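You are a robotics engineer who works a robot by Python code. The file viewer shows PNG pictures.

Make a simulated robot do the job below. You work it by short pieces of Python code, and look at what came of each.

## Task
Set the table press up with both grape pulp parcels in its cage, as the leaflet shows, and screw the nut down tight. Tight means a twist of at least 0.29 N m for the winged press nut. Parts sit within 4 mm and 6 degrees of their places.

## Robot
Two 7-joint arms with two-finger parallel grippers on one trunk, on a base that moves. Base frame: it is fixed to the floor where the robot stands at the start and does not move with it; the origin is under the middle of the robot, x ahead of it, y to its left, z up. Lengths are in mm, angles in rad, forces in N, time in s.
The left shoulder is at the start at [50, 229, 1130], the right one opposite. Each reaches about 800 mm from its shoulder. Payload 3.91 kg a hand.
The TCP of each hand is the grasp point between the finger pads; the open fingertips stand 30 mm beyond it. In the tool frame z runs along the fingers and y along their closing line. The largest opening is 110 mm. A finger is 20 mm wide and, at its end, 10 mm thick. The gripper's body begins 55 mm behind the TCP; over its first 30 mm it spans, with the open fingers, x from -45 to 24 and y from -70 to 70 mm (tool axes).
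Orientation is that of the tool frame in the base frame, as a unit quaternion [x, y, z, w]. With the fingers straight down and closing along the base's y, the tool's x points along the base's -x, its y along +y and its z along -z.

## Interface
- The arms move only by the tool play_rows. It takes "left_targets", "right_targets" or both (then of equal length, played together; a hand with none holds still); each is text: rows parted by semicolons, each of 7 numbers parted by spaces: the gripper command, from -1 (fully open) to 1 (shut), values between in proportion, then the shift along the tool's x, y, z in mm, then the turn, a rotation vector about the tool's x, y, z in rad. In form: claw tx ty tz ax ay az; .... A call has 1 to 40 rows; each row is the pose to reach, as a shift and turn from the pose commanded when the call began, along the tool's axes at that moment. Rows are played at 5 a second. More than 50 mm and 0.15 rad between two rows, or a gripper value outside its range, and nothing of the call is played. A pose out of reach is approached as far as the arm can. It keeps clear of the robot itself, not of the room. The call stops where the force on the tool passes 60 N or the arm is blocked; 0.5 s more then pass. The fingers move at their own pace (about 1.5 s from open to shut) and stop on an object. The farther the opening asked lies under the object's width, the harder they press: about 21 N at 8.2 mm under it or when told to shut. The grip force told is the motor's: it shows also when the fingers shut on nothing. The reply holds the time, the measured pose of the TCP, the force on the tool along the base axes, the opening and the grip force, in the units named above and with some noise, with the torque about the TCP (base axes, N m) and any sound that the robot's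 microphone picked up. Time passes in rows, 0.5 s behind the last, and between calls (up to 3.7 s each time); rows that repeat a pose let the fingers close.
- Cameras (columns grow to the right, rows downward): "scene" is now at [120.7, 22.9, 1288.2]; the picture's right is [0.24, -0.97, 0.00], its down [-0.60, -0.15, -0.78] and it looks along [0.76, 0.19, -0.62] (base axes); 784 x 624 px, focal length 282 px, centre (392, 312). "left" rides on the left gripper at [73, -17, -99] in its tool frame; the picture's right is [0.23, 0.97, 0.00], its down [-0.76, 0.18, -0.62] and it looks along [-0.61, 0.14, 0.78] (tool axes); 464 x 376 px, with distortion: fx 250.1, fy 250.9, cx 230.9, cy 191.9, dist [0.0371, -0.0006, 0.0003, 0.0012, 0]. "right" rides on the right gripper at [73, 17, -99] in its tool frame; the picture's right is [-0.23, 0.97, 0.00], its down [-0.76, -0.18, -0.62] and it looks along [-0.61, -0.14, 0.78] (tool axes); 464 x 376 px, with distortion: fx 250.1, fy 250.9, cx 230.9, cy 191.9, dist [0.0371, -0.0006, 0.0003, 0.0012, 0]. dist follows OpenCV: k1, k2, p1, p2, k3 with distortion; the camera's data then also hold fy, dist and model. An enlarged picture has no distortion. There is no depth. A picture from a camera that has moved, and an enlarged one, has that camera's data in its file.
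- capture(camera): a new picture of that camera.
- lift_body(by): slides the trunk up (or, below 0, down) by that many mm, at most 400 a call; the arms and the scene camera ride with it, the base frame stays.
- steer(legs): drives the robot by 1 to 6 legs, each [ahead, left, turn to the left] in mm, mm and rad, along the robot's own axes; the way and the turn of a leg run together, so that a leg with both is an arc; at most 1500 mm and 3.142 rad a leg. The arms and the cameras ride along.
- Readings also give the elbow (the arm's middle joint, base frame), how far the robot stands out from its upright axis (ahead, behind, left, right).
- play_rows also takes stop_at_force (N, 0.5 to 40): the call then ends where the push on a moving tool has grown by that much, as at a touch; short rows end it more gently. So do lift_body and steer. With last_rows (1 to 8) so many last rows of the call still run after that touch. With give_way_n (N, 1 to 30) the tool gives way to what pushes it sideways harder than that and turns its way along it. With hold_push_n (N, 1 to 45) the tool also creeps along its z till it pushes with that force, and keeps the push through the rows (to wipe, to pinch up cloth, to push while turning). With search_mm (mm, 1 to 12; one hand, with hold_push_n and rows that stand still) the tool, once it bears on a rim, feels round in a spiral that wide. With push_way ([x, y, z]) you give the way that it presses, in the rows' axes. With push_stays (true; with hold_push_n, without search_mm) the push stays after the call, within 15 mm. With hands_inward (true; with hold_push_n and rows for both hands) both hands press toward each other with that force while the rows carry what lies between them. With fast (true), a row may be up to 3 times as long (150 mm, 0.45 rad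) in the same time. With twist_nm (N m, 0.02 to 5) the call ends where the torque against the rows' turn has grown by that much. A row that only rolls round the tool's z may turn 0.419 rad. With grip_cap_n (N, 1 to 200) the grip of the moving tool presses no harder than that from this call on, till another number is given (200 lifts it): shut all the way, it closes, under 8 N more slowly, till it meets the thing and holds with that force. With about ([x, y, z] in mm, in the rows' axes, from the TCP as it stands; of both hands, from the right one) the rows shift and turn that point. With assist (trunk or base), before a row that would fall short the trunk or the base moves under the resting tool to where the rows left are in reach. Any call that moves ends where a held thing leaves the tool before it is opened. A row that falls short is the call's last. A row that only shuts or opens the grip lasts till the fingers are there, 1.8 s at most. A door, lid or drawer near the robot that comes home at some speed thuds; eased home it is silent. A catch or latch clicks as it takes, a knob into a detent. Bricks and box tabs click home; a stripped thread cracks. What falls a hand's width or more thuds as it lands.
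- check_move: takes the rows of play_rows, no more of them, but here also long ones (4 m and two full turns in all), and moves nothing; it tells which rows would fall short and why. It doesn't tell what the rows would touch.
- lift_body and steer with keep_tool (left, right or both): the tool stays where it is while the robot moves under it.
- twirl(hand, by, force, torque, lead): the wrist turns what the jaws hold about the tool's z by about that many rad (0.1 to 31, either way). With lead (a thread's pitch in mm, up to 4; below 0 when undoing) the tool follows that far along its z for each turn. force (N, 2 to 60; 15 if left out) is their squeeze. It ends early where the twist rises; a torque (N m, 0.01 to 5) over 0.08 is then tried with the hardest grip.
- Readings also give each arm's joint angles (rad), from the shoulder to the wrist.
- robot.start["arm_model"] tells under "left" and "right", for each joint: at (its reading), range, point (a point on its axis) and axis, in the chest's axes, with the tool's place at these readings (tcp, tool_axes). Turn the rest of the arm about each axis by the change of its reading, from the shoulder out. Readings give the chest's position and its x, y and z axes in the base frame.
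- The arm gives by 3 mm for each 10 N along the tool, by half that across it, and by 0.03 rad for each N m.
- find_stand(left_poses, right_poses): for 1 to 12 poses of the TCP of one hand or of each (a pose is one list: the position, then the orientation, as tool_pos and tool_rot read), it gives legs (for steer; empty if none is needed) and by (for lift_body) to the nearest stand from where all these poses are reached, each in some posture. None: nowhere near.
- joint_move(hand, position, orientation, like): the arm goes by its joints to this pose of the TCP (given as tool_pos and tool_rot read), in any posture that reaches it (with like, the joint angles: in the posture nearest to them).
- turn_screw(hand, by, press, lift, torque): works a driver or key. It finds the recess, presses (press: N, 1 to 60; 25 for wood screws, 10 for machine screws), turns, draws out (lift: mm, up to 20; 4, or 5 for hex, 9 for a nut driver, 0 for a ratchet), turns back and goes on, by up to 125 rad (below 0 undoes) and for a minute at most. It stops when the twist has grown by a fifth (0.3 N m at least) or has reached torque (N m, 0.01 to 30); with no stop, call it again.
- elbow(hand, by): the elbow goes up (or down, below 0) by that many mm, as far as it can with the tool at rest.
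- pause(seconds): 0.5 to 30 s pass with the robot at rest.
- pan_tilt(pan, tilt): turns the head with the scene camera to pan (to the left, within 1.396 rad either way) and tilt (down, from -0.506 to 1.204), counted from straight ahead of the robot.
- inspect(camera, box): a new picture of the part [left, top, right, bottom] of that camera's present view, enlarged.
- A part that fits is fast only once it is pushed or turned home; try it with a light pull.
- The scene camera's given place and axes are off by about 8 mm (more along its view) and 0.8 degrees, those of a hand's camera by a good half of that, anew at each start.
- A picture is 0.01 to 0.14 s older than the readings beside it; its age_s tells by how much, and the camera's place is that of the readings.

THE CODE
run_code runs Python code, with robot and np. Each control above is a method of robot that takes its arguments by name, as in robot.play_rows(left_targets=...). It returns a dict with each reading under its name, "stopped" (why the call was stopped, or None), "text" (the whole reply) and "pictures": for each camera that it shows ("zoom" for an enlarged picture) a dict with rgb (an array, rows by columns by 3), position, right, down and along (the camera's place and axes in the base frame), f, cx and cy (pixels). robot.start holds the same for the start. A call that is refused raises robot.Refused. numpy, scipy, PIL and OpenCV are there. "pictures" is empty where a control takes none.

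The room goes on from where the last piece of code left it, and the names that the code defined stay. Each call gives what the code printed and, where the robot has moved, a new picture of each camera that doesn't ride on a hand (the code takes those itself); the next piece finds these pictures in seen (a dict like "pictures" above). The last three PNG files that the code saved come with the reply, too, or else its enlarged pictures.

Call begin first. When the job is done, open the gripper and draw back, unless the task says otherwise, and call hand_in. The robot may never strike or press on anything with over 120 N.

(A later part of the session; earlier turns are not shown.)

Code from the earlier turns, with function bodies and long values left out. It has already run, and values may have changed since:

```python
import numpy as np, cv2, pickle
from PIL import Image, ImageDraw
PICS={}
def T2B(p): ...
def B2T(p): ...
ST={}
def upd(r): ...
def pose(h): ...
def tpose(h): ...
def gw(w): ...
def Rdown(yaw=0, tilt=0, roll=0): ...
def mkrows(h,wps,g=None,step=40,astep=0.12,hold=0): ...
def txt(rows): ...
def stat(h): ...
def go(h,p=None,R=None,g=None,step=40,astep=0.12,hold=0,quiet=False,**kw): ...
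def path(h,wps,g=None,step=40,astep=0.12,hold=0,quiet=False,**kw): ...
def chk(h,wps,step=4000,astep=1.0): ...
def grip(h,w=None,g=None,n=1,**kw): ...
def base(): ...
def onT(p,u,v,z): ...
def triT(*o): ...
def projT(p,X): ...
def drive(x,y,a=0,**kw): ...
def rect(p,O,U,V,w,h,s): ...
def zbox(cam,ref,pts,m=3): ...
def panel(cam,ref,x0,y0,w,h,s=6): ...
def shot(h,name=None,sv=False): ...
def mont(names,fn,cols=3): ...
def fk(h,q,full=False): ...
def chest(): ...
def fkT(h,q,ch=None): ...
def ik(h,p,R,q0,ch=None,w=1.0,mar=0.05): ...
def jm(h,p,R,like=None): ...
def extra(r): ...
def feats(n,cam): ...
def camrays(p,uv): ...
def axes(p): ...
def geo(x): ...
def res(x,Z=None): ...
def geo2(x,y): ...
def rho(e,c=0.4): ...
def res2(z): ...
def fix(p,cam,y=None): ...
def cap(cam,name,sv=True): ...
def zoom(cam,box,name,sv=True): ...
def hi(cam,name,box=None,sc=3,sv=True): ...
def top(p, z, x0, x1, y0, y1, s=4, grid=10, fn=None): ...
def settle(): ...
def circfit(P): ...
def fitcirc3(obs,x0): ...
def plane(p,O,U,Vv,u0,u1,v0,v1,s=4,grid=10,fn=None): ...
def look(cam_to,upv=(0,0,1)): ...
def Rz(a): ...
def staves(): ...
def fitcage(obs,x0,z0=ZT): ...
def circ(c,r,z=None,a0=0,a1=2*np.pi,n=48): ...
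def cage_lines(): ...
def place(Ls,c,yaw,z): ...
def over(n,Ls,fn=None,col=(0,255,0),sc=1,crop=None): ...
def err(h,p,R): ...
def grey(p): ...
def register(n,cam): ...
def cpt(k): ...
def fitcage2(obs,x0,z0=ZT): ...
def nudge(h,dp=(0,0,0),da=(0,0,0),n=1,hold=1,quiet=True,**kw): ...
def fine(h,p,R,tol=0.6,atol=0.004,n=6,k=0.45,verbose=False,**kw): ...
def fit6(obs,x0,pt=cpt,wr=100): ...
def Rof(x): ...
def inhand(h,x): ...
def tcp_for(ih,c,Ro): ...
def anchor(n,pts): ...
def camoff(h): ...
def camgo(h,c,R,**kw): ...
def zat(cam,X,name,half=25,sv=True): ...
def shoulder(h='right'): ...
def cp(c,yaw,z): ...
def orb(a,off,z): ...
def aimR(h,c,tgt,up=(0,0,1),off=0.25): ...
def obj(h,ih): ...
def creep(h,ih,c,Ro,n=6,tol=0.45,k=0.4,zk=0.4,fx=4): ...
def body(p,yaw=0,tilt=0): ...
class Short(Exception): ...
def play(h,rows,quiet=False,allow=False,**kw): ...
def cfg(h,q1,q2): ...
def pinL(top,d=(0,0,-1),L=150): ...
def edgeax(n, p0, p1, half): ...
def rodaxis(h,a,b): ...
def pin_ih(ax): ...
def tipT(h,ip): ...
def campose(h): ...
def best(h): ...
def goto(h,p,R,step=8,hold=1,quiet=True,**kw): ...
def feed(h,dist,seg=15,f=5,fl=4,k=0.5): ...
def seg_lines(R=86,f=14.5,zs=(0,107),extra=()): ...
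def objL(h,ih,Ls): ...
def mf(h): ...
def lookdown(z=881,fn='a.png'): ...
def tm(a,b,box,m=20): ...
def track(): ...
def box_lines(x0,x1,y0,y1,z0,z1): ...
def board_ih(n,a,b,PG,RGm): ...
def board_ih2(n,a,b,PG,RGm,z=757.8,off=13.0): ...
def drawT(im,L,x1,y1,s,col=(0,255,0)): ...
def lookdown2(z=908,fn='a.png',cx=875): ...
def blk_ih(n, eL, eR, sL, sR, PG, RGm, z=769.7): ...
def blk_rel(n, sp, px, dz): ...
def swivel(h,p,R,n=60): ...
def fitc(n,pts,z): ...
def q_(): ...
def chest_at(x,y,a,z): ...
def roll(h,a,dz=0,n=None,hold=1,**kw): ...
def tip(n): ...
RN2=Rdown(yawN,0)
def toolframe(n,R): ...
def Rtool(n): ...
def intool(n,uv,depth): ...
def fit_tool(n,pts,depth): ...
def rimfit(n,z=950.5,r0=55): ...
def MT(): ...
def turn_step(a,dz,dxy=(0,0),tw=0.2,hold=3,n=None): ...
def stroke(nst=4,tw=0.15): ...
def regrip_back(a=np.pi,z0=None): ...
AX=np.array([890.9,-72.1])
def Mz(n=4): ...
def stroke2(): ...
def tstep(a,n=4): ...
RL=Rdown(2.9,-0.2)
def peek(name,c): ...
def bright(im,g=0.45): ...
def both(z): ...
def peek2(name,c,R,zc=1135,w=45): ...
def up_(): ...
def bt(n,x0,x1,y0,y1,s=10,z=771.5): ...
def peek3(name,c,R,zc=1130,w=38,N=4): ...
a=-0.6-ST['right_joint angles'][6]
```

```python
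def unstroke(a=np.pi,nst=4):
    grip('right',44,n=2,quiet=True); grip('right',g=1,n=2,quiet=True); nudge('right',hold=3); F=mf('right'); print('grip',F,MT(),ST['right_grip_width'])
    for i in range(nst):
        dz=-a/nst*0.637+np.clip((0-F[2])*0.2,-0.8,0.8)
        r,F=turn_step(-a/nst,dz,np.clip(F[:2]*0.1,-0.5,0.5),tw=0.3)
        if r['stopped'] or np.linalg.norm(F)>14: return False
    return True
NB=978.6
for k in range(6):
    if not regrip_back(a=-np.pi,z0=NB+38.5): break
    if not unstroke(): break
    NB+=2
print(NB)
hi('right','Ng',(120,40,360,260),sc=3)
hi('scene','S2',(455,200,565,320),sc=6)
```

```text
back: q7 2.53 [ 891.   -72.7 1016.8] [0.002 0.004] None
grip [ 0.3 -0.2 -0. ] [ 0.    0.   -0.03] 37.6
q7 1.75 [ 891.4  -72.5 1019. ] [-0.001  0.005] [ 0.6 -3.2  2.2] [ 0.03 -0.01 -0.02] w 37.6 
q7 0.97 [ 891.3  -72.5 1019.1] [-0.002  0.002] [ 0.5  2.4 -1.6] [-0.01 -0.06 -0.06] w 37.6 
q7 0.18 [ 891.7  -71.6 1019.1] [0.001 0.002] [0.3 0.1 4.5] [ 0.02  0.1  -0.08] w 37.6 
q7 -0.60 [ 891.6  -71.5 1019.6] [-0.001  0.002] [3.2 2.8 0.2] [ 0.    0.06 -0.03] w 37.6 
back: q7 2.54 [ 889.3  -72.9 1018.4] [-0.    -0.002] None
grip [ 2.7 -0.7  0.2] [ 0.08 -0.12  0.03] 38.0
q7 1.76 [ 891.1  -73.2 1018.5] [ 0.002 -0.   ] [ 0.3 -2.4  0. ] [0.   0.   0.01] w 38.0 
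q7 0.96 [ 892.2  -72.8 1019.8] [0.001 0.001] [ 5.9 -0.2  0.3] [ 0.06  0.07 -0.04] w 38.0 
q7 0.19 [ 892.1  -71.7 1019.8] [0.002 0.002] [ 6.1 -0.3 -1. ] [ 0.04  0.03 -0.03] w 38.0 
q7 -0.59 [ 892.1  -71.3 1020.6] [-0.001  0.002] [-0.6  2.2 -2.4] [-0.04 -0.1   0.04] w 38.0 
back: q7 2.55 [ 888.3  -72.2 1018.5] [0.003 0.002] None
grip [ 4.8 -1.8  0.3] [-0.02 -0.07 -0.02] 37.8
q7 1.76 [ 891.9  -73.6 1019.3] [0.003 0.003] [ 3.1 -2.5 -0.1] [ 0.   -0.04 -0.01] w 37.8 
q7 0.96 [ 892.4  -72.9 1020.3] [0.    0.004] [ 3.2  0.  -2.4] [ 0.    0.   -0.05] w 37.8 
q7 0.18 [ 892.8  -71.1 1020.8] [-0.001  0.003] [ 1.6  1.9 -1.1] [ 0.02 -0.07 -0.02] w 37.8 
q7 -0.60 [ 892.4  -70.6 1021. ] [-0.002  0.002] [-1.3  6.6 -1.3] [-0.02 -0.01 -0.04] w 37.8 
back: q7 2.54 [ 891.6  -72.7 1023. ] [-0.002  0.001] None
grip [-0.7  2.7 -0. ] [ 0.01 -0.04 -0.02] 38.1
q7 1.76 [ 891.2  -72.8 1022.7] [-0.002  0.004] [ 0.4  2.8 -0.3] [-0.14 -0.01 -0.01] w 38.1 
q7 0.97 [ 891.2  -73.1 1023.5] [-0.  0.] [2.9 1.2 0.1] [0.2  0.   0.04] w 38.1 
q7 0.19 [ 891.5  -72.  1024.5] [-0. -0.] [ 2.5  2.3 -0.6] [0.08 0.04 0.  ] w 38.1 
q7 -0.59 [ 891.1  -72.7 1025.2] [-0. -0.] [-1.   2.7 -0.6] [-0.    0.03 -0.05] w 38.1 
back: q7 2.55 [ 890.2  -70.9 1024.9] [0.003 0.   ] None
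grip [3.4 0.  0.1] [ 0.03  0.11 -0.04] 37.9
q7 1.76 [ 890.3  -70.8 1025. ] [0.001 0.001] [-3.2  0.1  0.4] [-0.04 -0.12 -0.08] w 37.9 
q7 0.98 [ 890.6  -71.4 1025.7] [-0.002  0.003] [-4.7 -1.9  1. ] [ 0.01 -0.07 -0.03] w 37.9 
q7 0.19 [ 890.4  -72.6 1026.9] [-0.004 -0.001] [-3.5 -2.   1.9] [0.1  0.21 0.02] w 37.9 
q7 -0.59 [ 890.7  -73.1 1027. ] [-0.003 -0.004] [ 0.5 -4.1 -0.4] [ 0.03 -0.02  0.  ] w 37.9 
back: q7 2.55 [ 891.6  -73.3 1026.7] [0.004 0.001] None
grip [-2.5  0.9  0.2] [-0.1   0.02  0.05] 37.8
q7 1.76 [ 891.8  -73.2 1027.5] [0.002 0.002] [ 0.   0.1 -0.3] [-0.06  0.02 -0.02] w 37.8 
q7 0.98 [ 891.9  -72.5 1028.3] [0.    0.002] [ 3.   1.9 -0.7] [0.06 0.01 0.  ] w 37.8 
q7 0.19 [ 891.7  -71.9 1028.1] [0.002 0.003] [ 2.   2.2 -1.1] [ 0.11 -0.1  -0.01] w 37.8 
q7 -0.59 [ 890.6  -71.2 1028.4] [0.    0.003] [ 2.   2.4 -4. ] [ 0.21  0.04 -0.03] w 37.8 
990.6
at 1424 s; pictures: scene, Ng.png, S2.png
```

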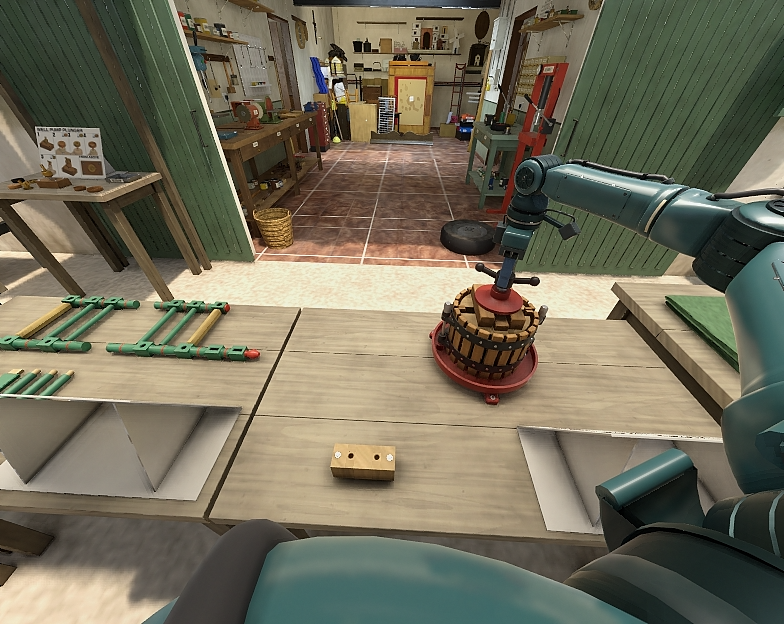

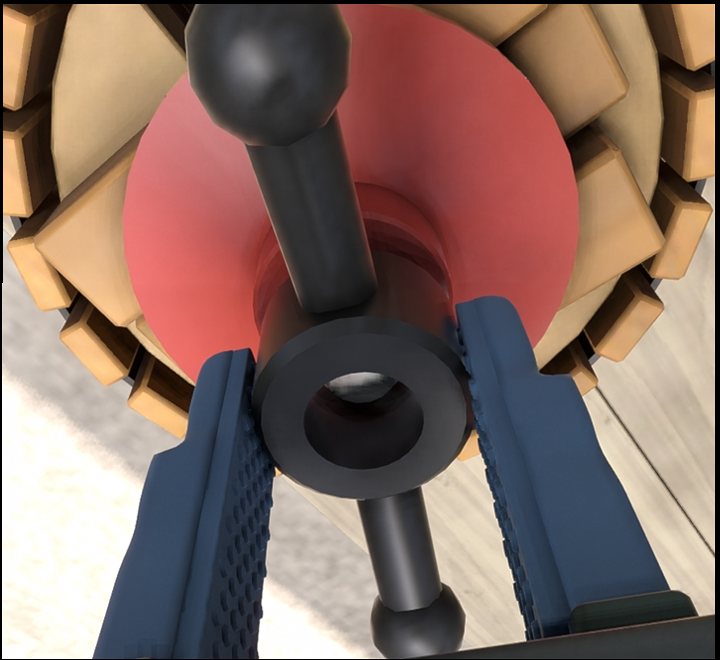

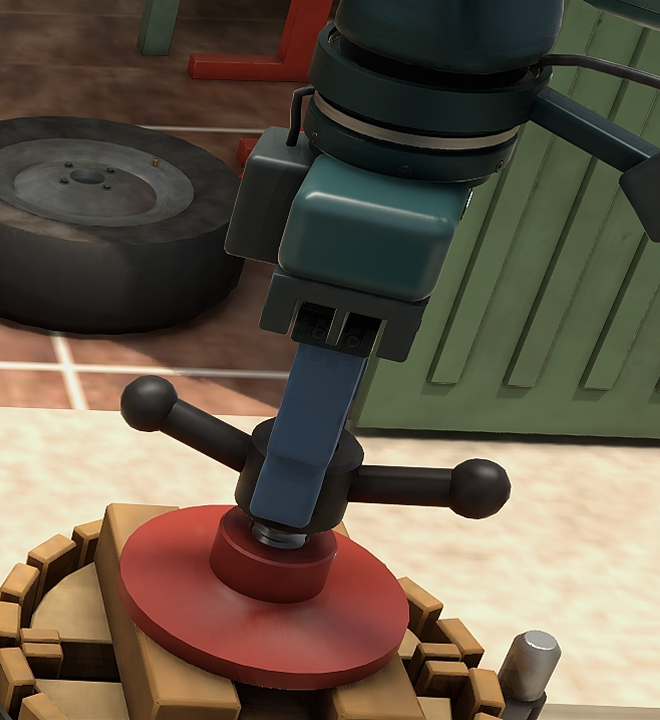

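```python
regrip_back(a=-np.pi,z0=NB+38)
p=best('right')[0]; nudge('right',[(891.1-p[0])*0.6,(-72.2-p[1])*0.6,0],hold=2)
grip('right',44,n=2,quiet=True); grip('right',g=1,n=2,quiet=True); nudge('right',hold=3); F=mf('right'); print('grip',F,MT(),ST['right_grip_width'])
for i in range(7):
    a=-0.77; dz=a*0.637+np.clip((-3.5-F[2])*0.2,-0.8,0.8)
    r,F=turn_step(a,dz,np.clip(F[:2]*0.1,-0.5,0.5),tw=0.3)
    if r['stopped'] or np.linalg.norm(F)>14: break
for i in range(6):
    nudge('right',[F[0]*0.1,F[1]*0.1,1.0],hold=3); F=mf('right'); print(best('right')[0].round(1),F,MT())
    if F[2]<-7: break
hi('scene','S2',(455,200,565,320),sc=6)
```

```text
back: q7 2.56 [ 892.1  -71.7 1029.6] [ 0.001 -0.007] None
grip [ 1.7 -0.3  0.5] [ 0.14  0.33 -0.02] 38.1
q7 1.78 [ 890.8  -72.3 1029.2] [ 0.002 -0.004] [ 3.3  2.2 -0.7] [-0.13 -0.03 -0.05] w 38.1 
q7 1.01 [ 891.1  -71.2 1029.5] [0.004 0.001] [ 3.2  2.2 -0.4] [-0.1  -0.17 -0.03] w 38.1 
q7 0.23 [ 890.9  -72.4 1030. ] [0.003 0.001] [-1.   3.3 -3.6] [ 0.22  0.04 -0.08] w 38.1 
q7 -0.53 [ 890.6  -73.1 1030.9] [ 0.001 -0.001] [-3.8  0.4 -4.7] [ 0.18 -0.09 -0.06] w 38.1 
q7 -1.30 [ 891.   -71.4 1031.7] [-0.     0.001] [-2.4  0.7 -5.1] [-0.17 -0.02  0.03] w 38.1 
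q7 -2.07 [ 890.6  -72.4 1031.6] [-0.  0.] [-1.2  0.1 -3.1] [-0.23 -0.02 -0.06] w 38.1 
q7 -2.84 [ 889.6  -72.7 1031.6] [0.    0.001] [ 0.1  1.2 -3.1] [0.07 0.01 0.  ] w 38.1 
[ 890.6  -73.4 1032.2] [ 0.1  1.2 -3.3] [0.05 0.02 0.03]
[ 890.7  -72.5 1033.2] [-0.7  0.8 -3.1] [0.02 0.04 0.  ]
[ 891.3  -71.2 1035.2] [ 0.1  0.1 -3.2] [0.01 0.01 0.  ]
[ 891.4  -71.5 1035.1] [ 0.1 -0.1 -3.2] [ 0.02 -0.   -0.02]
[ 891.8  -71.  1036.9] [-0.1  0.  -3.6] [0.03 0.05 0.  ]
[ 890.5  -71.3 1038.4] [ 0.1 -0.2 -3.1] [0.02 0.02 0.  ]
at 1454 s; pictures: scene, S2.png
```

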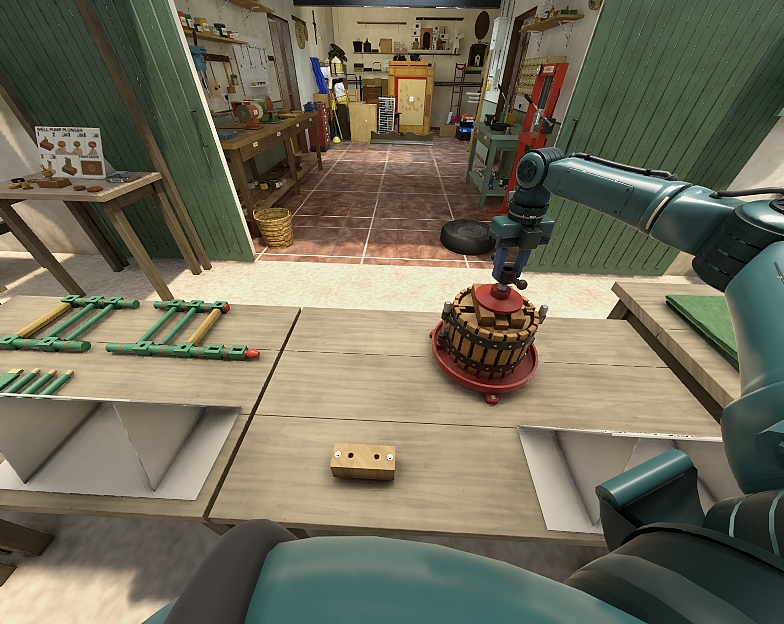

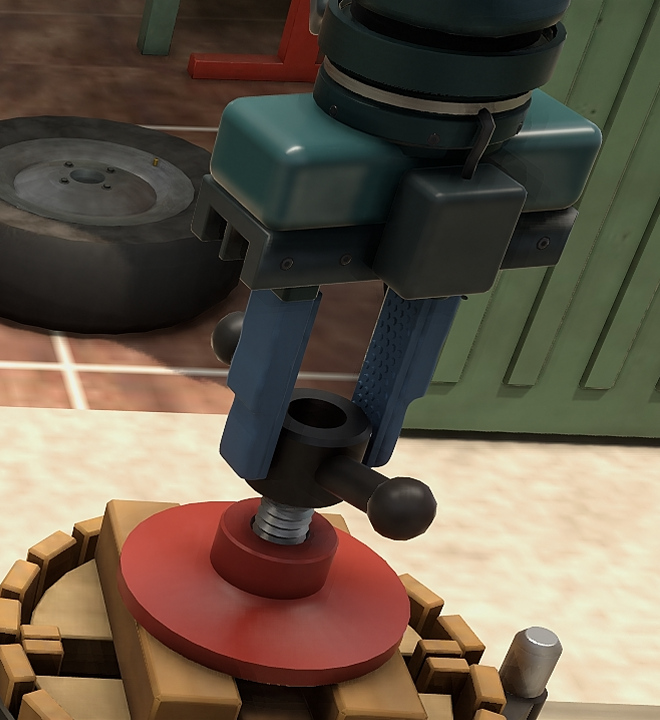

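```python
def setdown(zc,f=2.0,n=12):
    # zc: expected TCP height at touch
    p=best('right')[0]
    if p[2]>zc+8: nudge('right',[0,0,zc+7-p[2]],n=max(1,int(np.ceil((p[2]-zc-7)/10))),hold=2)
    r=nudge('right',[0,0,-n],n=n,hold=1,stop_at_force=f); nudge('right',hold=3); print('down',best('right')[0].round(1),mf('right'),bool(r['stopped'])); return bool(r['stopped'])
nudge('right',[0,0,30],n=4,hold=0)
go('right',[850,0,1080],RN2,step=30,quiet=True)
path('right',[([700,200,1040],RN2),([545,350,880],RN2),([535.3,353.5,820],RN2)],step=30,hold=2); q_()
PARK={}
if setdown(777.5):
    nudge('right',[0,0,-0.5],hold=3); print(mf('right'))
    grip('right',46,n=2,quiet=True); grip('right',60,n=2,quiet=True); PARK['nut']=best('right')
    hi('right','Nk',(120,40,360,260),sc=4)
    nudge('right',[0,0,100],n=4,hold=0)
```

```text
right t 1463.7 p [537.5 354.7 824.8] z [-0.004 -0.001 -1.   ] yaw 1.693 w 38.1 gf 20.4 F [ 0.1  0.2 -2.8] M [-0.01  0.02 -0.02] stop: None
[ 1.35 -0.   -1.91  1.5   1.36 -1.23  0.28] [ 631.   87. 1118.]
right t 1466.5 p [537.5 352.6 778.9] z [-0.004 -0.001 -1.   ] yaw 1.693 w 38.1 gf 21.2 F [-0.2  0.1 -2.4] M [ 0.01  0.01 -0.01] stop: stopped in row 5 (right hand): the force on the tool changed by as much as was asked; the commanded pose now lies on the row's line, as far along as the tool got
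  >> stopped in row 5 (right hand): the force on the tool changed by as much as was asked; the commanded pose now lies on the row's line, as far along as the tool got
down [537.4 352.2 778.9] [-0.2  0.1 -2.9] True
[ 0.1  0.3 -3.2]
at 1471 s; pictures: scene, Nk.png
```

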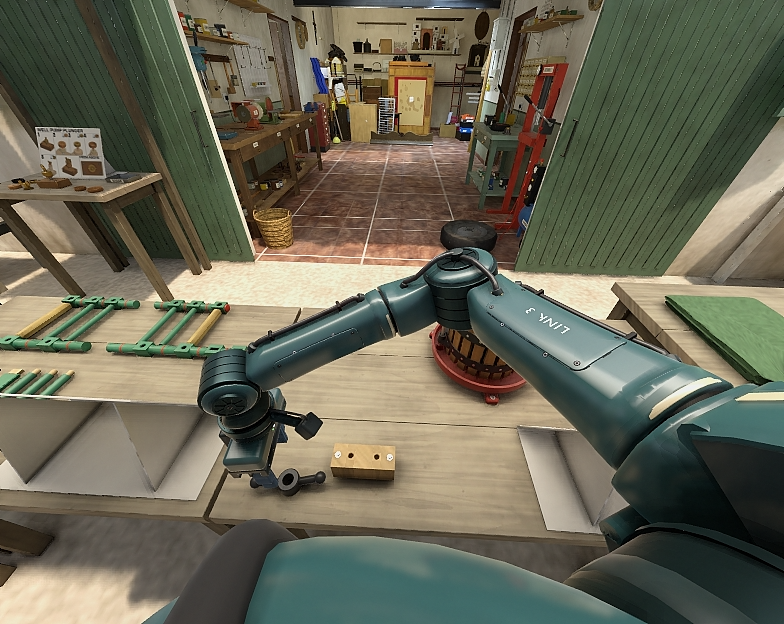

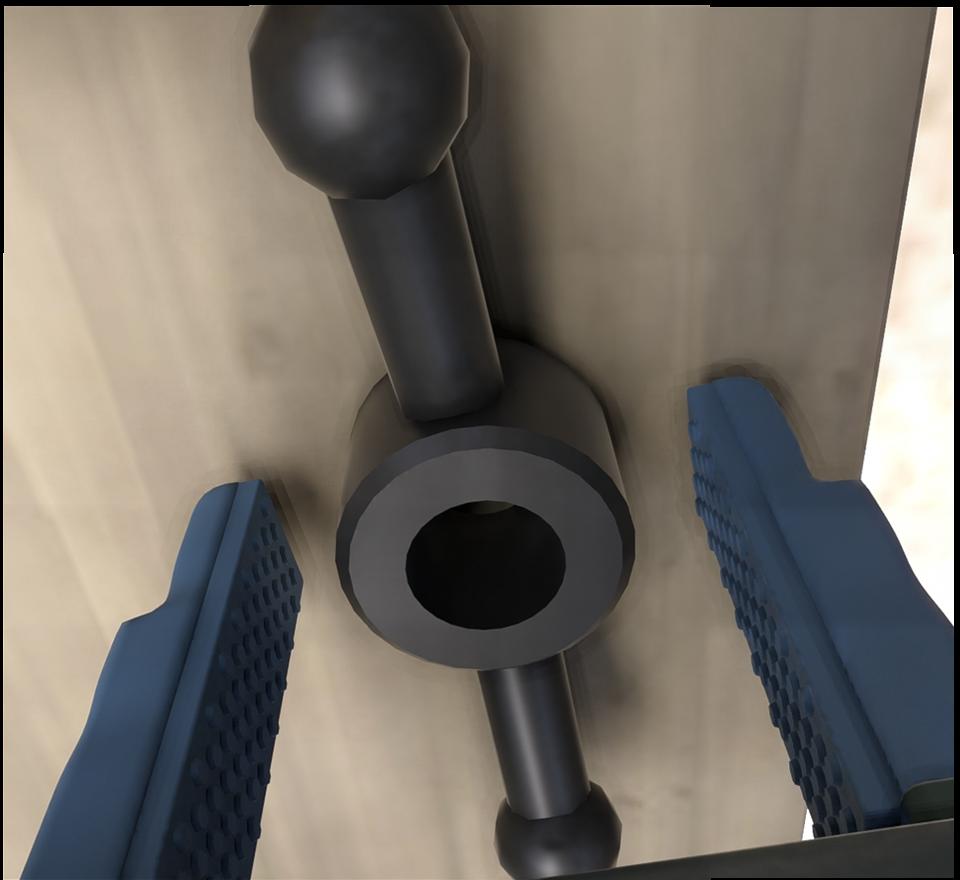

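```python
RP2=Rdown(0.8,0)
path('right',[([600,300,980],RN2),([750,130,1070],Rdown(1.2,0)),([891.8,-72.4,1060],RP2)],g=gw(62),hold=1,quiet=True)
goto('right',[891.8,-72.4,1020],RP2,step=10,hold=2,stop_at_force=4)
goto('right',[891.8,-72.4,994],RP2,step=6,hold=3,stop_at_force=4)
hi('right','Pg',(100,20,380,300),sc=3)
```

```text
goto right [ 892.2  -72.6 1018.7] err [-0.4  0.2  1.3] [0.    0.002 0.004] F [-0.3 -0.4 -0.3]
  goto right [890.1 -72.7 994.2] err [ 1.7  0.3 -0.2] [0.001 0.002 0.004] F [-1.2  0.3  0.5]
at 1480 s; pictures: scene, Pg.png
```

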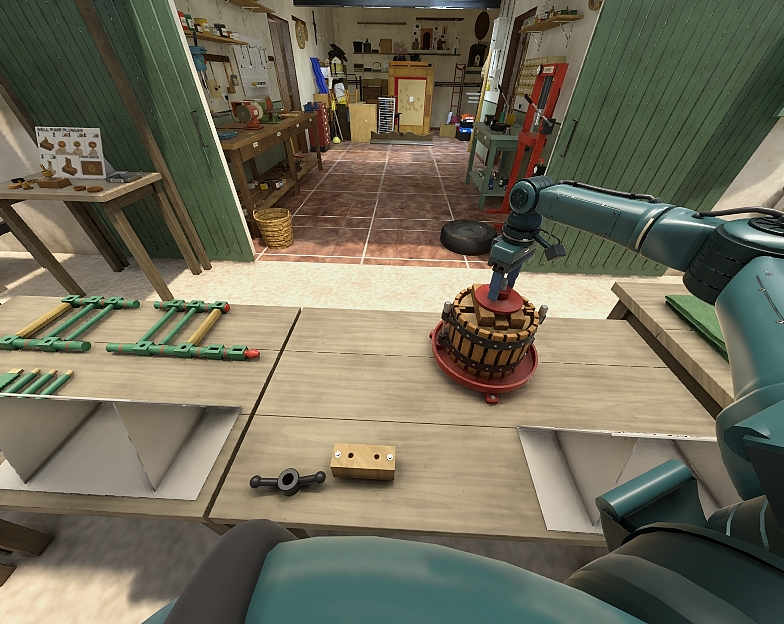

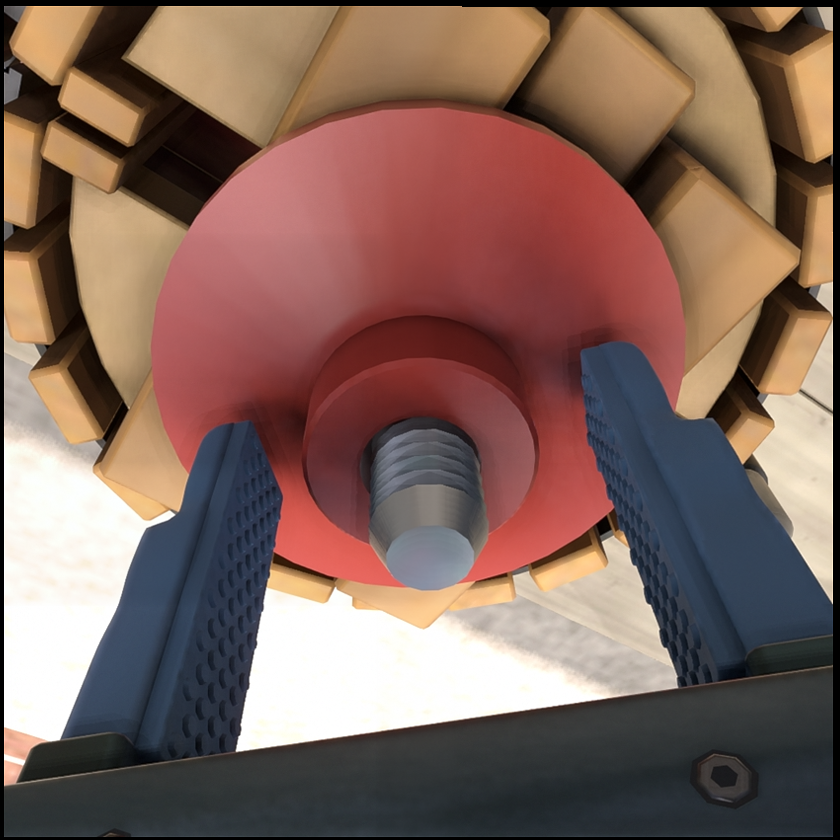

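```python
p,R=best('right'); dep=p[2]-976.7
c,rr=fit_tool('Pg',[(307,452),(535,450),(420,358),(365,531),(490,524)],dep); print(dep,c,rr, intool('Pg',(431,558),p[2]-1001).round(2))
nudge('right',R@[c[0]+1.0,c[1],0],hold=2)
grip('right',48,n=2,quiet=True); grip('right',g=1,n=2,quiet=True); nudge('right',hold=3); print(mf('right'),ST['right_grip_width'])
PG,RGm=best('right')
nudge('right',[0,0,4],n=4,hold=3); F=mf('right'); print(F)
nudge('right',[-0.7,0.2,1],hold=3); F=mf('right'); print(F)
for i in range(22):
    cxy=np.clip(F[:2]*0.25,-0.5,0.5)*(np.abs(F[:2])>0.8)
    nudge('right',[cxy[0],cxy[1],3],n=2,hold=3); F=mf('right'); p=best('right')[0]; print(p.round(1),F)
    if F[2]<-13 or F[2]>-5 or np.hypot(*F[:2])>6: break
hi('right','Ph',(100,20,380,300),sc=3)
```

```text
17.471901763292635 [ 0.47 -0.1 ] 20.56 [-2.    0.21 -6.83]
[ 0.2 -0.1  0.2] 42.8
[-0.4  0.3 -8.4]
[ 0.  -0.2 -8.9]
[ 889.9  -75.3 1001.9] [-0.1 -0.2 -9. ]
[ 889.3  -73.5 1004.3] [-0.   0.1 -8.8]
[ 889.5  -74.1 1007.1] [-0.2  0.2 -8.9]
[ 889.7  -74.4 1010.7] [-0.  -0.4 -8.8]
[ 890.1  -74.6 1013.2] [ 0.   0.2 -9. ]
[ 889.9  -74.4 1016.7] [-0.1 -0.3 -8.7]
[ 889.   -75.2 1019.1] [-0.1 -0.2 -8.9]
[ 888.9  -74.9 1022. ] [-0.   0.1 -9. ]
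[ 890.2  -75.3 1025.7] [ 0.3  0.  -8.8]
[ 889.6  -74.  1028.3] [-0.3 -0.3 -8.7]
[ 888.5  -73.7 1031.4] [-0.3  0.3 -8.8]
[ 889.6  -74.7 1033.5] [-0.1 -0.  -9.1]
[ 888.2  -75.1 1036.4] [ 0.1 -0.6 -8.7]
[ 889.3  -74.5 1040.8] [-0.3 -0.  -8.8]
[ 889.5  -74.2 1044.2] [ 0.3 -0.1 -8.4]
[ 890.4  -73.7 1047.3] [ 0.1  0.2 -9.1]
[ 888.9  -73.7 1050.9] [ 0.2 -0.1 -8.8]
[ 889.6  -73.4 1052.7] [ 0.1  0.  -8.8]
[ 889.   -72.6 1055.4] [-0.1  0.1 -8.8]
[ 888.5  -74.  1056.9] [-0.2 -0.2 -9. ]
[ 888.3  -74.9 1061.4] [ 0.1 -0.1 -8.7]
[ 889.2  -74.1 1063.9] [ 0.   0.3 -8.5]
at 1511 s; pictures: scene, Ph.png
```

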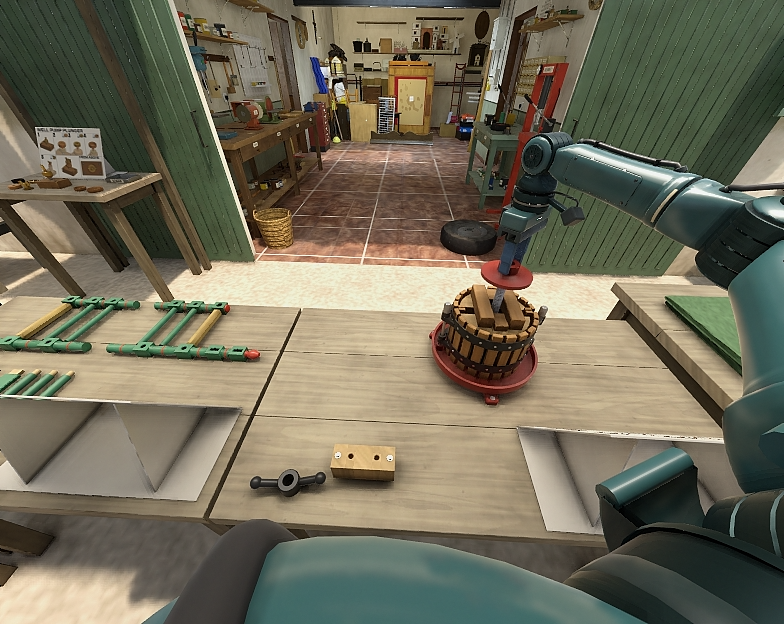

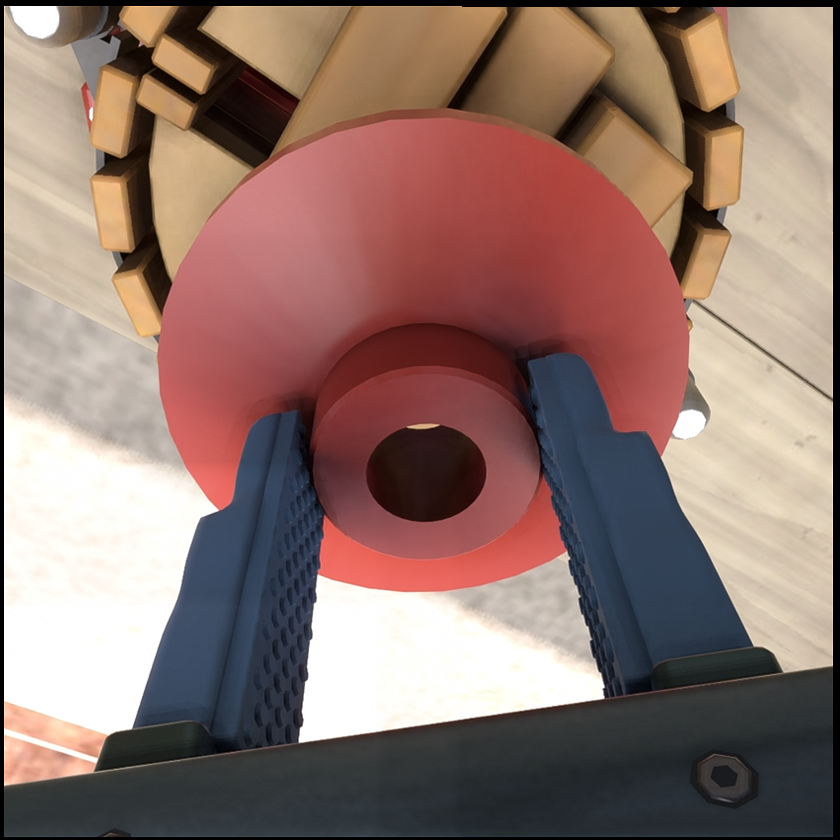

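```python
PARK['plate_over']=best('right')
path('right',[([880,-50,1072],RP2),([785,170,1060],RP2)],step=18,quiet=True)
go('right',[780,180,830],RP2,step=15,hold=2); q_()
if setdown(791.5,f=3):
    for i in range(6):
        if mf('right')[2]>-1.5: break
        nudge('right',[0,0,-0.8],hold=3); print(mf('right'))
    grip('right',48,n=2,quiet=True); grip('right',62,n=2,quiet=True); PARK['plate']=best('right')
    hi('right','Pi',(100,20,380,300),sc=3)
    nudge('right',[0,0,100],n=4,hold=0)
```

```text
right t 1518.1 p [781.8 180.  830.2] z [-0.002 -0.001 -1.   ] yaw 0.804 w 42.6 gf 21.1 F [ 0.8  0.9 -8.6] M [-0.01 -0.02 -0.04] stop: None
[ 1.34  0.55 -1.76  1.32  1.45 -1.22  0.41] [ 665.  -74. 1125.]
right t 1521.6 p [780.  180.2 791.5] z [-0.001 -0.003 -1.   ] yaw 0.806 w 42.6 gf 20.4 F [-0.3  1.3 -8.1] M [-0.03  0.02  0.  ] stop: stopped in row 9 (right hand): the force on the tool changed by as much as was asked; the commanded pose now lies on the row's line, as far along as the tool got
  >> stopped in row 9 (right hand): the force on the tool changed by as much as was asked; the commanded pose now lies on the row's line, as far along as the tool got
down [779.5 180.4 791.6] [-0.2 -0.  -8.2] True
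[-0.1 -0.5 -6.2]
[-0.3 -0.1 -3.1]
[-0.9 -2.2 -0.4]
at 1529 s; pictures: scene, Pi.png
```

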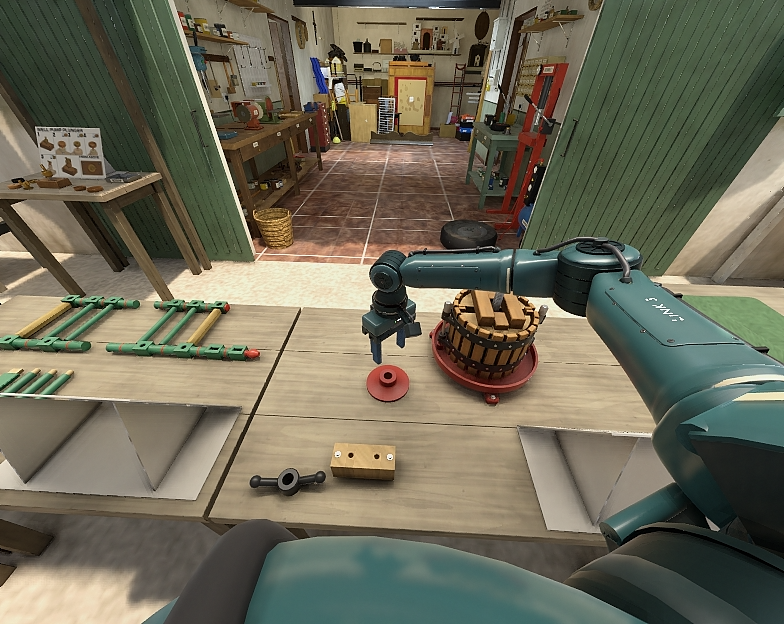

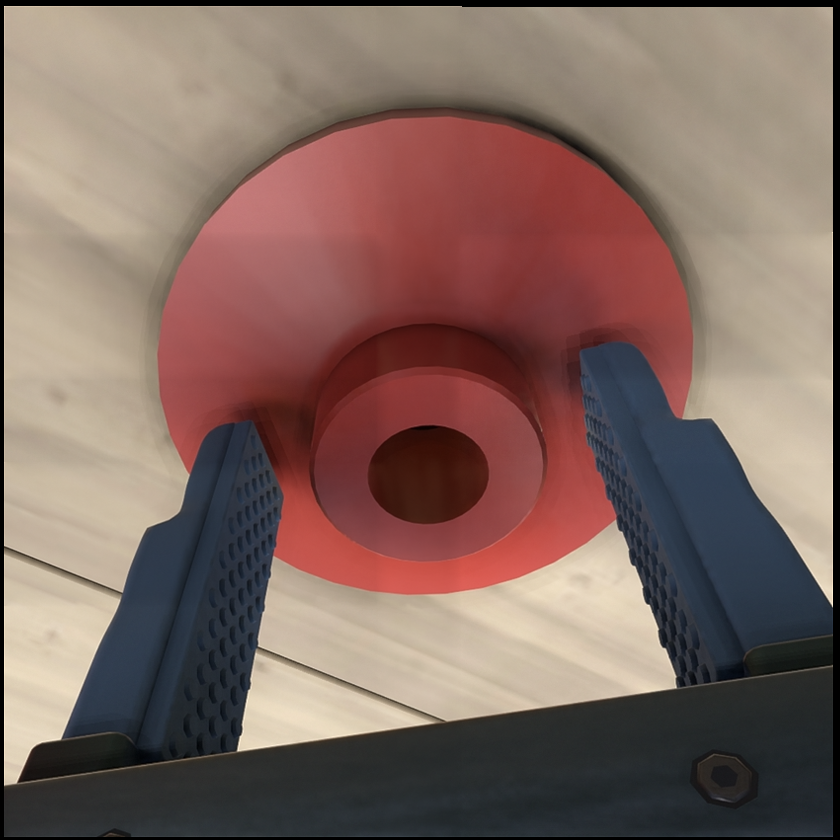

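```python
def lookdown3(z=942,fn='a.png',c=(870,-72,1215),R=None,name='K6'):
    R=Rdown(0.25,-0.2) if R is None else R
    camgo('right',c,R,g=-1,hold=3,quiet=True); hi('right',name,(130,0,360,195),sc=5,sv=False); print(B2T(PICS[name]['position']).round(1))
    top(name,z,780,1005,-200,55,s=4.5,fn=fn)
go('right',[790,120,1050],Rdown(0.5,0),quiet=True)
go('right',[850,-50,1090],Rdown(0.25,-0.1),quiet=True)
lookdown3(942,c=(850,-72,1205)); q_()
```

```text
[ 850.8  -75.3 1205.5]
[ 1.73  0.74 -1.59  0.65  1.58 -1.92  0.06] [ 657. -134. 1239.]
at 1533 s; pictures: scene, a.png
```

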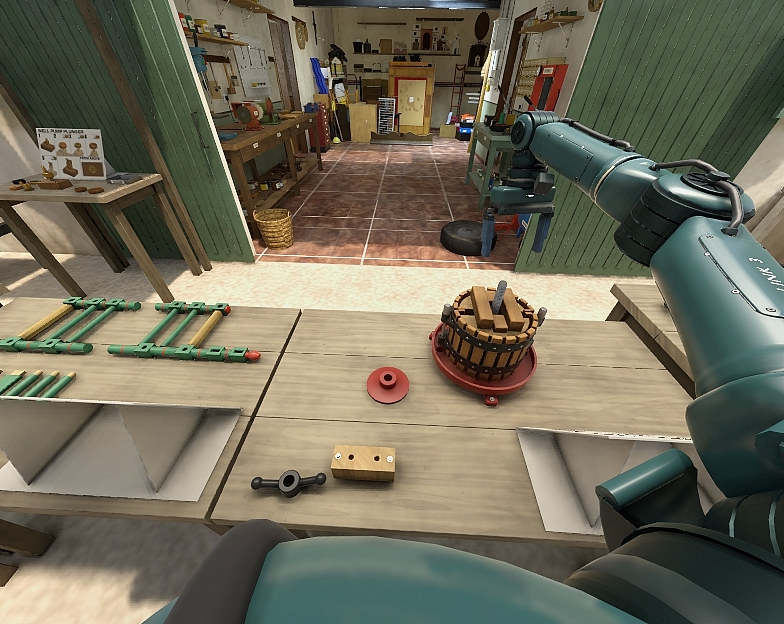

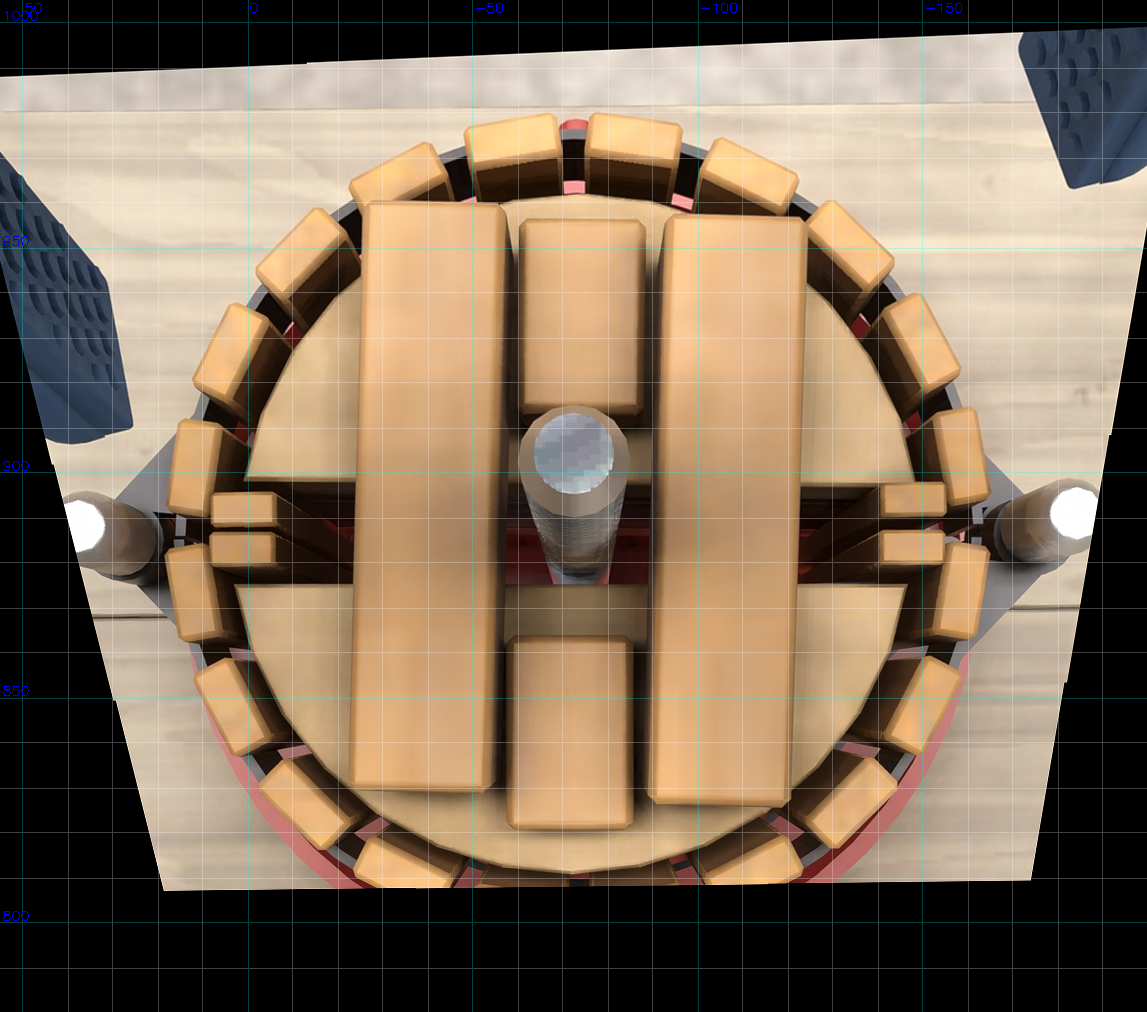

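```python
RBk=Rdown(-0.021,0)
go('right',[921,-40,1050],RBk,g=gw(42),hold=3,quiet=True)
goto('right',[920.6,-39.8,985],RBk,step=8,hold=3,stop_at_force=3); q_()
hi('right','Cg',(100,0,440,250),sc=3)
hi('scene','S2',(450,200,570,340),sc=5)
```

```text
goto right [918.2 -38.9 983.5] err [ 2.4 -0.9  1.5] [-0.002  0.002 -0.004] F [-0.1  0.  -0.5]
[ 1.55  0.87 -1.61  0.98  1.59 -1.51  0.53] [ 648. -168. 1190.]
at 1538 s; pictures: scene, Cg.png, S2.png
```

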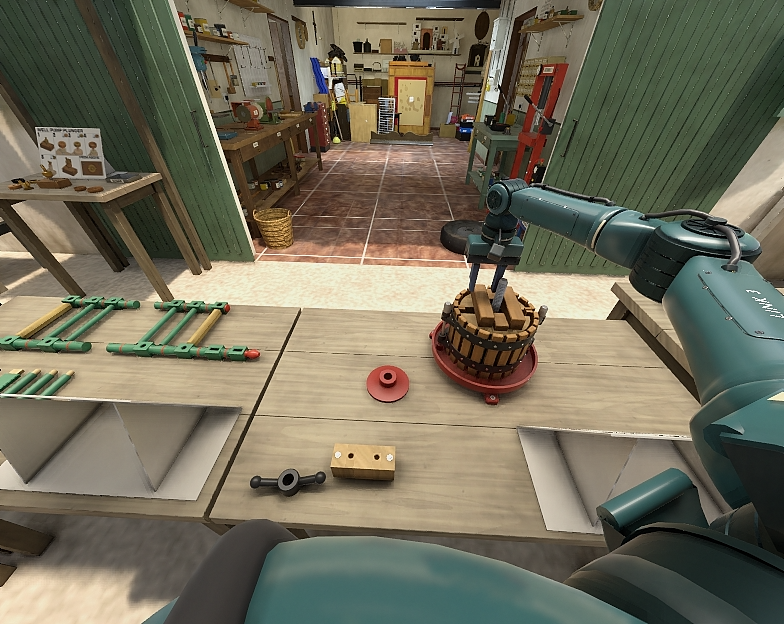

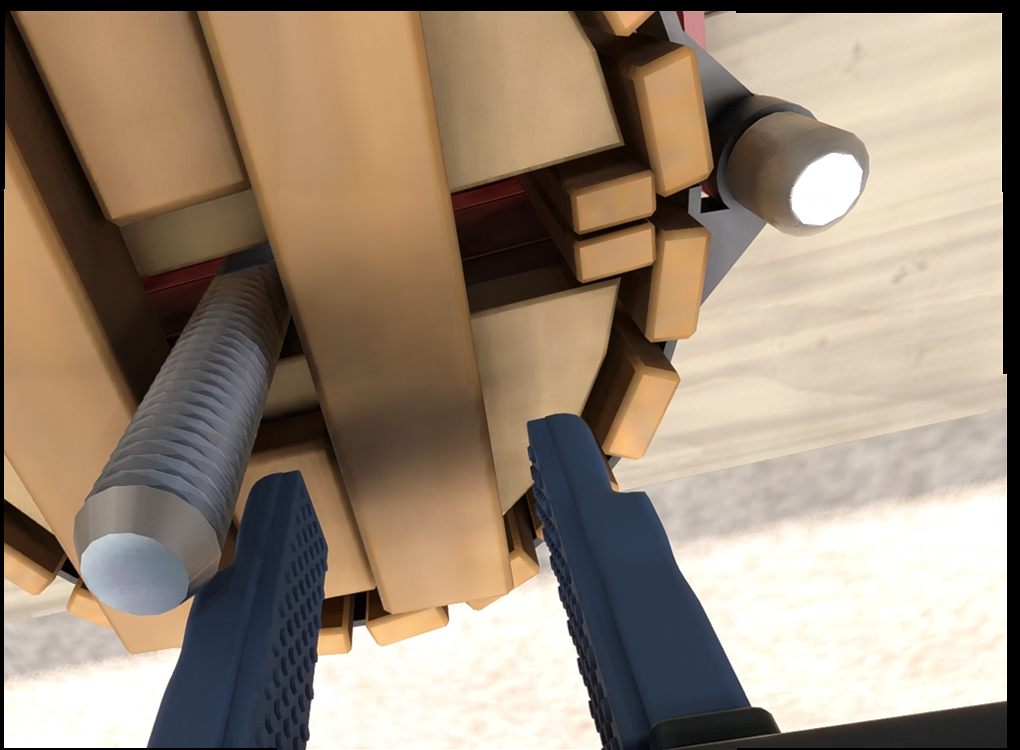

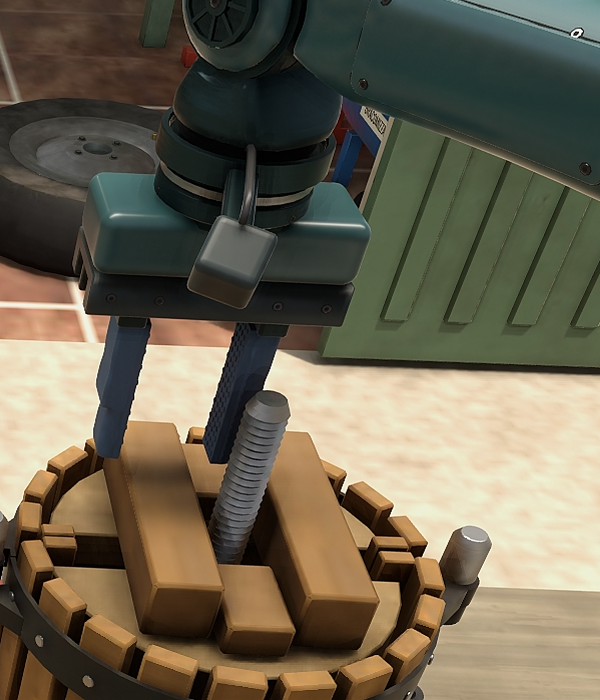

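```python
def blk_tool(n,px,dep):
    a,b,c,d=[intool(n,uv,dep) for uv in px]; u=((a-c)/np.linalg.norm(a-c)+(b-d)/np.linalg.norm(b-d))/2; u/=np.linalg.norm(u)
    cen=(a+b)/2-u*63.3; ang=np.arctan2(-u[1],-u[0]); g=cen+u*27; print('grip pt in tool',g.round(1),'ang',round(ang,4),'w',np.linalg.norm(a-b).round(1)); return g,ang
def take_block(px,ztop,n='Cg'):
    p,R=best('right'); g,ang=blk_tool(n,px,p[2]-(ztop-1.5)); d=R@[g[0]+0.6,g[1],0]
    nudge('right',[d[0],d[1],0],R@[0,0,ang],hold=1)
    p,R=best('right'); nudge('right',[0,0,ztop+21-p[2]],n=6,hold=2,stop_at_force=3); print(best('right')[0].round(1),ST['stopped'])
    grip('right',36,n=2,quiet=True); grip('right',g=1,n=2,quiet=True); nudge('right',hold=3); print(mf('right'),ST['right_grip_width'])
    return best('right')
def park(name,xy,R,zc,wopen,via):
    path('right',via+[([xy[0],xy[1],zc+40],R)],step=25,hold=2,quiet=True); q_()
    if not setdown(zc,f=2): raise Exception('no touch')
    for i in range(4):
        if mf('right')[2]>-0.4: break
        nudge('right',[0,0,-0.5],hold=3); print(mf('right'))
    grip('right',ST['right_grip_width']+5,n=2,quiet=True); grip('right',wopen,n=2,quiet=True); PARK[name]=best('right')
    hi('right','pk_'+name,(100,0,440,250),sc=3,sv=False)
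    nudge('right',[0,0,100],n=4,hold=0)
PG,RGm=take_block([(384,607),(512,586),(200,15),(417,15)],942)
nudge('right',[0,0,40],n=8,hold=3,stop_at_force=4); print(mf('right'),ST['stopped'])
hi('right','Cg',(100,0,440,250),sc=3)
```

```text
grip pt in tool [-4.5 -1.3 43. ] ang 0.0116 w 31.6
[921.7 -40.6 965.4] None
[0.2 0.2 0. ] 31.3
[-0.   0.2 -0.8] None
at 1545 s; pictures: scene, Cg.png
```

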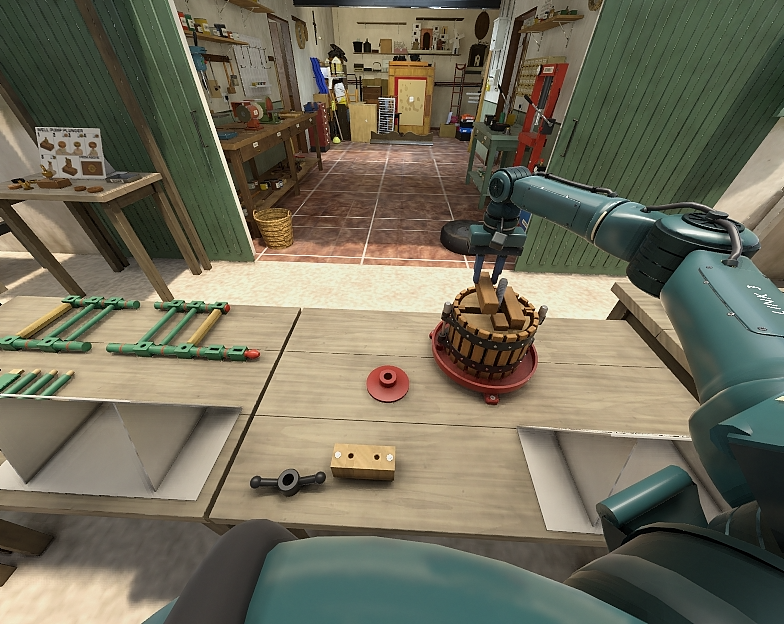

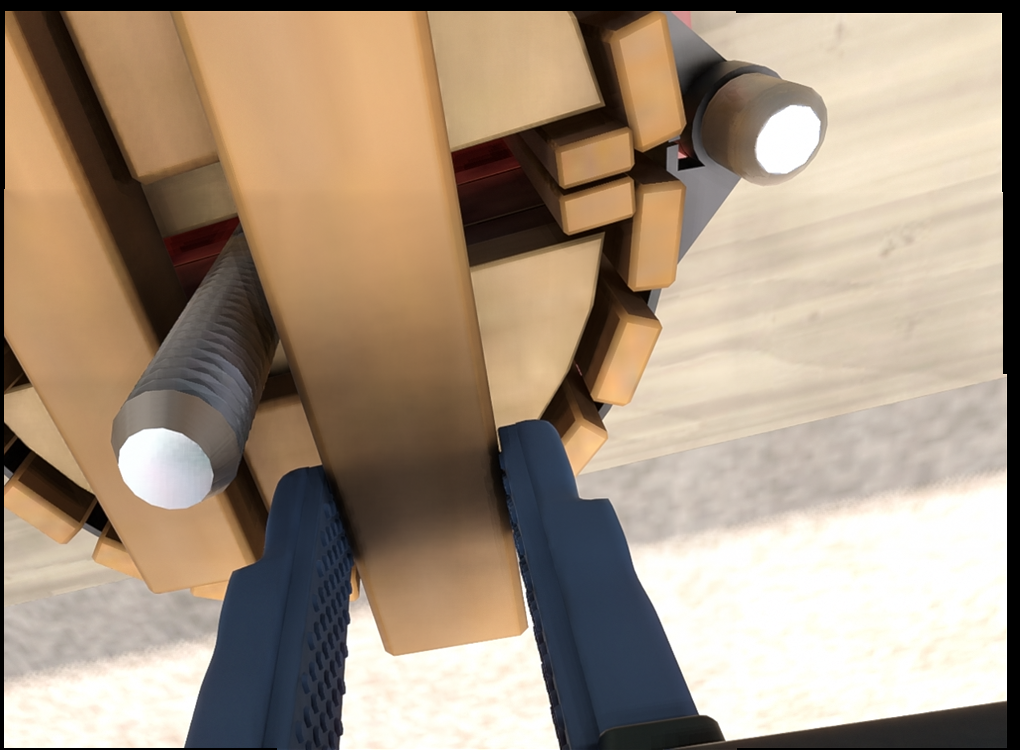

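```python
R0_=Rdown(0,0)
park('blockL',(660,85),R0_,794,48,[([920,-5,1020],R0_),([700,85,1020],R0_),([660,85,940],R0_)])
RBk=Rdown(-0.03,0)
path('right',[([680,60,1050],R0_),([918,-106,1060],RBk)],g=gw(42),hold=2,quiet=True)
goto('right',[917.5,-106.5,985],RBk,step=10,hold=3,stop_at_force=3); q_()
hi('right','Cg',(100,0,440,250),sc=3)
```

```text
[ 1.29  0.93 -1.83  1.97  1.21 -1.2   1.53] [ 629. -190. 1138.]
right t 1553.9 p [661.   86.4 795.1] z [ 0.     0.002 -1.   ] yaw -0.001 w 31.3 gf 21.6 F [-0.2  0.1  0.5] M [-0.06 -0.04 -0.02] stop: stopped in row 10 (right hand): the force on the tool changed by as much as was asked; the commanded pose now lies on the row's line, as far along as the tool got
  >> stopped in row 10 (right hand): the force on the tool changed by as much as was asked; the commanded pose now lies on the row's line, as far along as the tool got
down [660.8  86.3 794.3] [-0.1  0.2 -0.4] True
[-0.2 -0.   0.1]
  goto right [ 919.5 -105.8  985.3] err [-2.  -0.7 -0.3] [-0.001  0.002  0.003] F [-1.  -0.5  0.4]
[ 1.52  0.97 -1.57  0.94  1.57 -1.52  0.41] [ 635. -197. 1190.]
at 1566 s; pictures: scene, Cg.png
```

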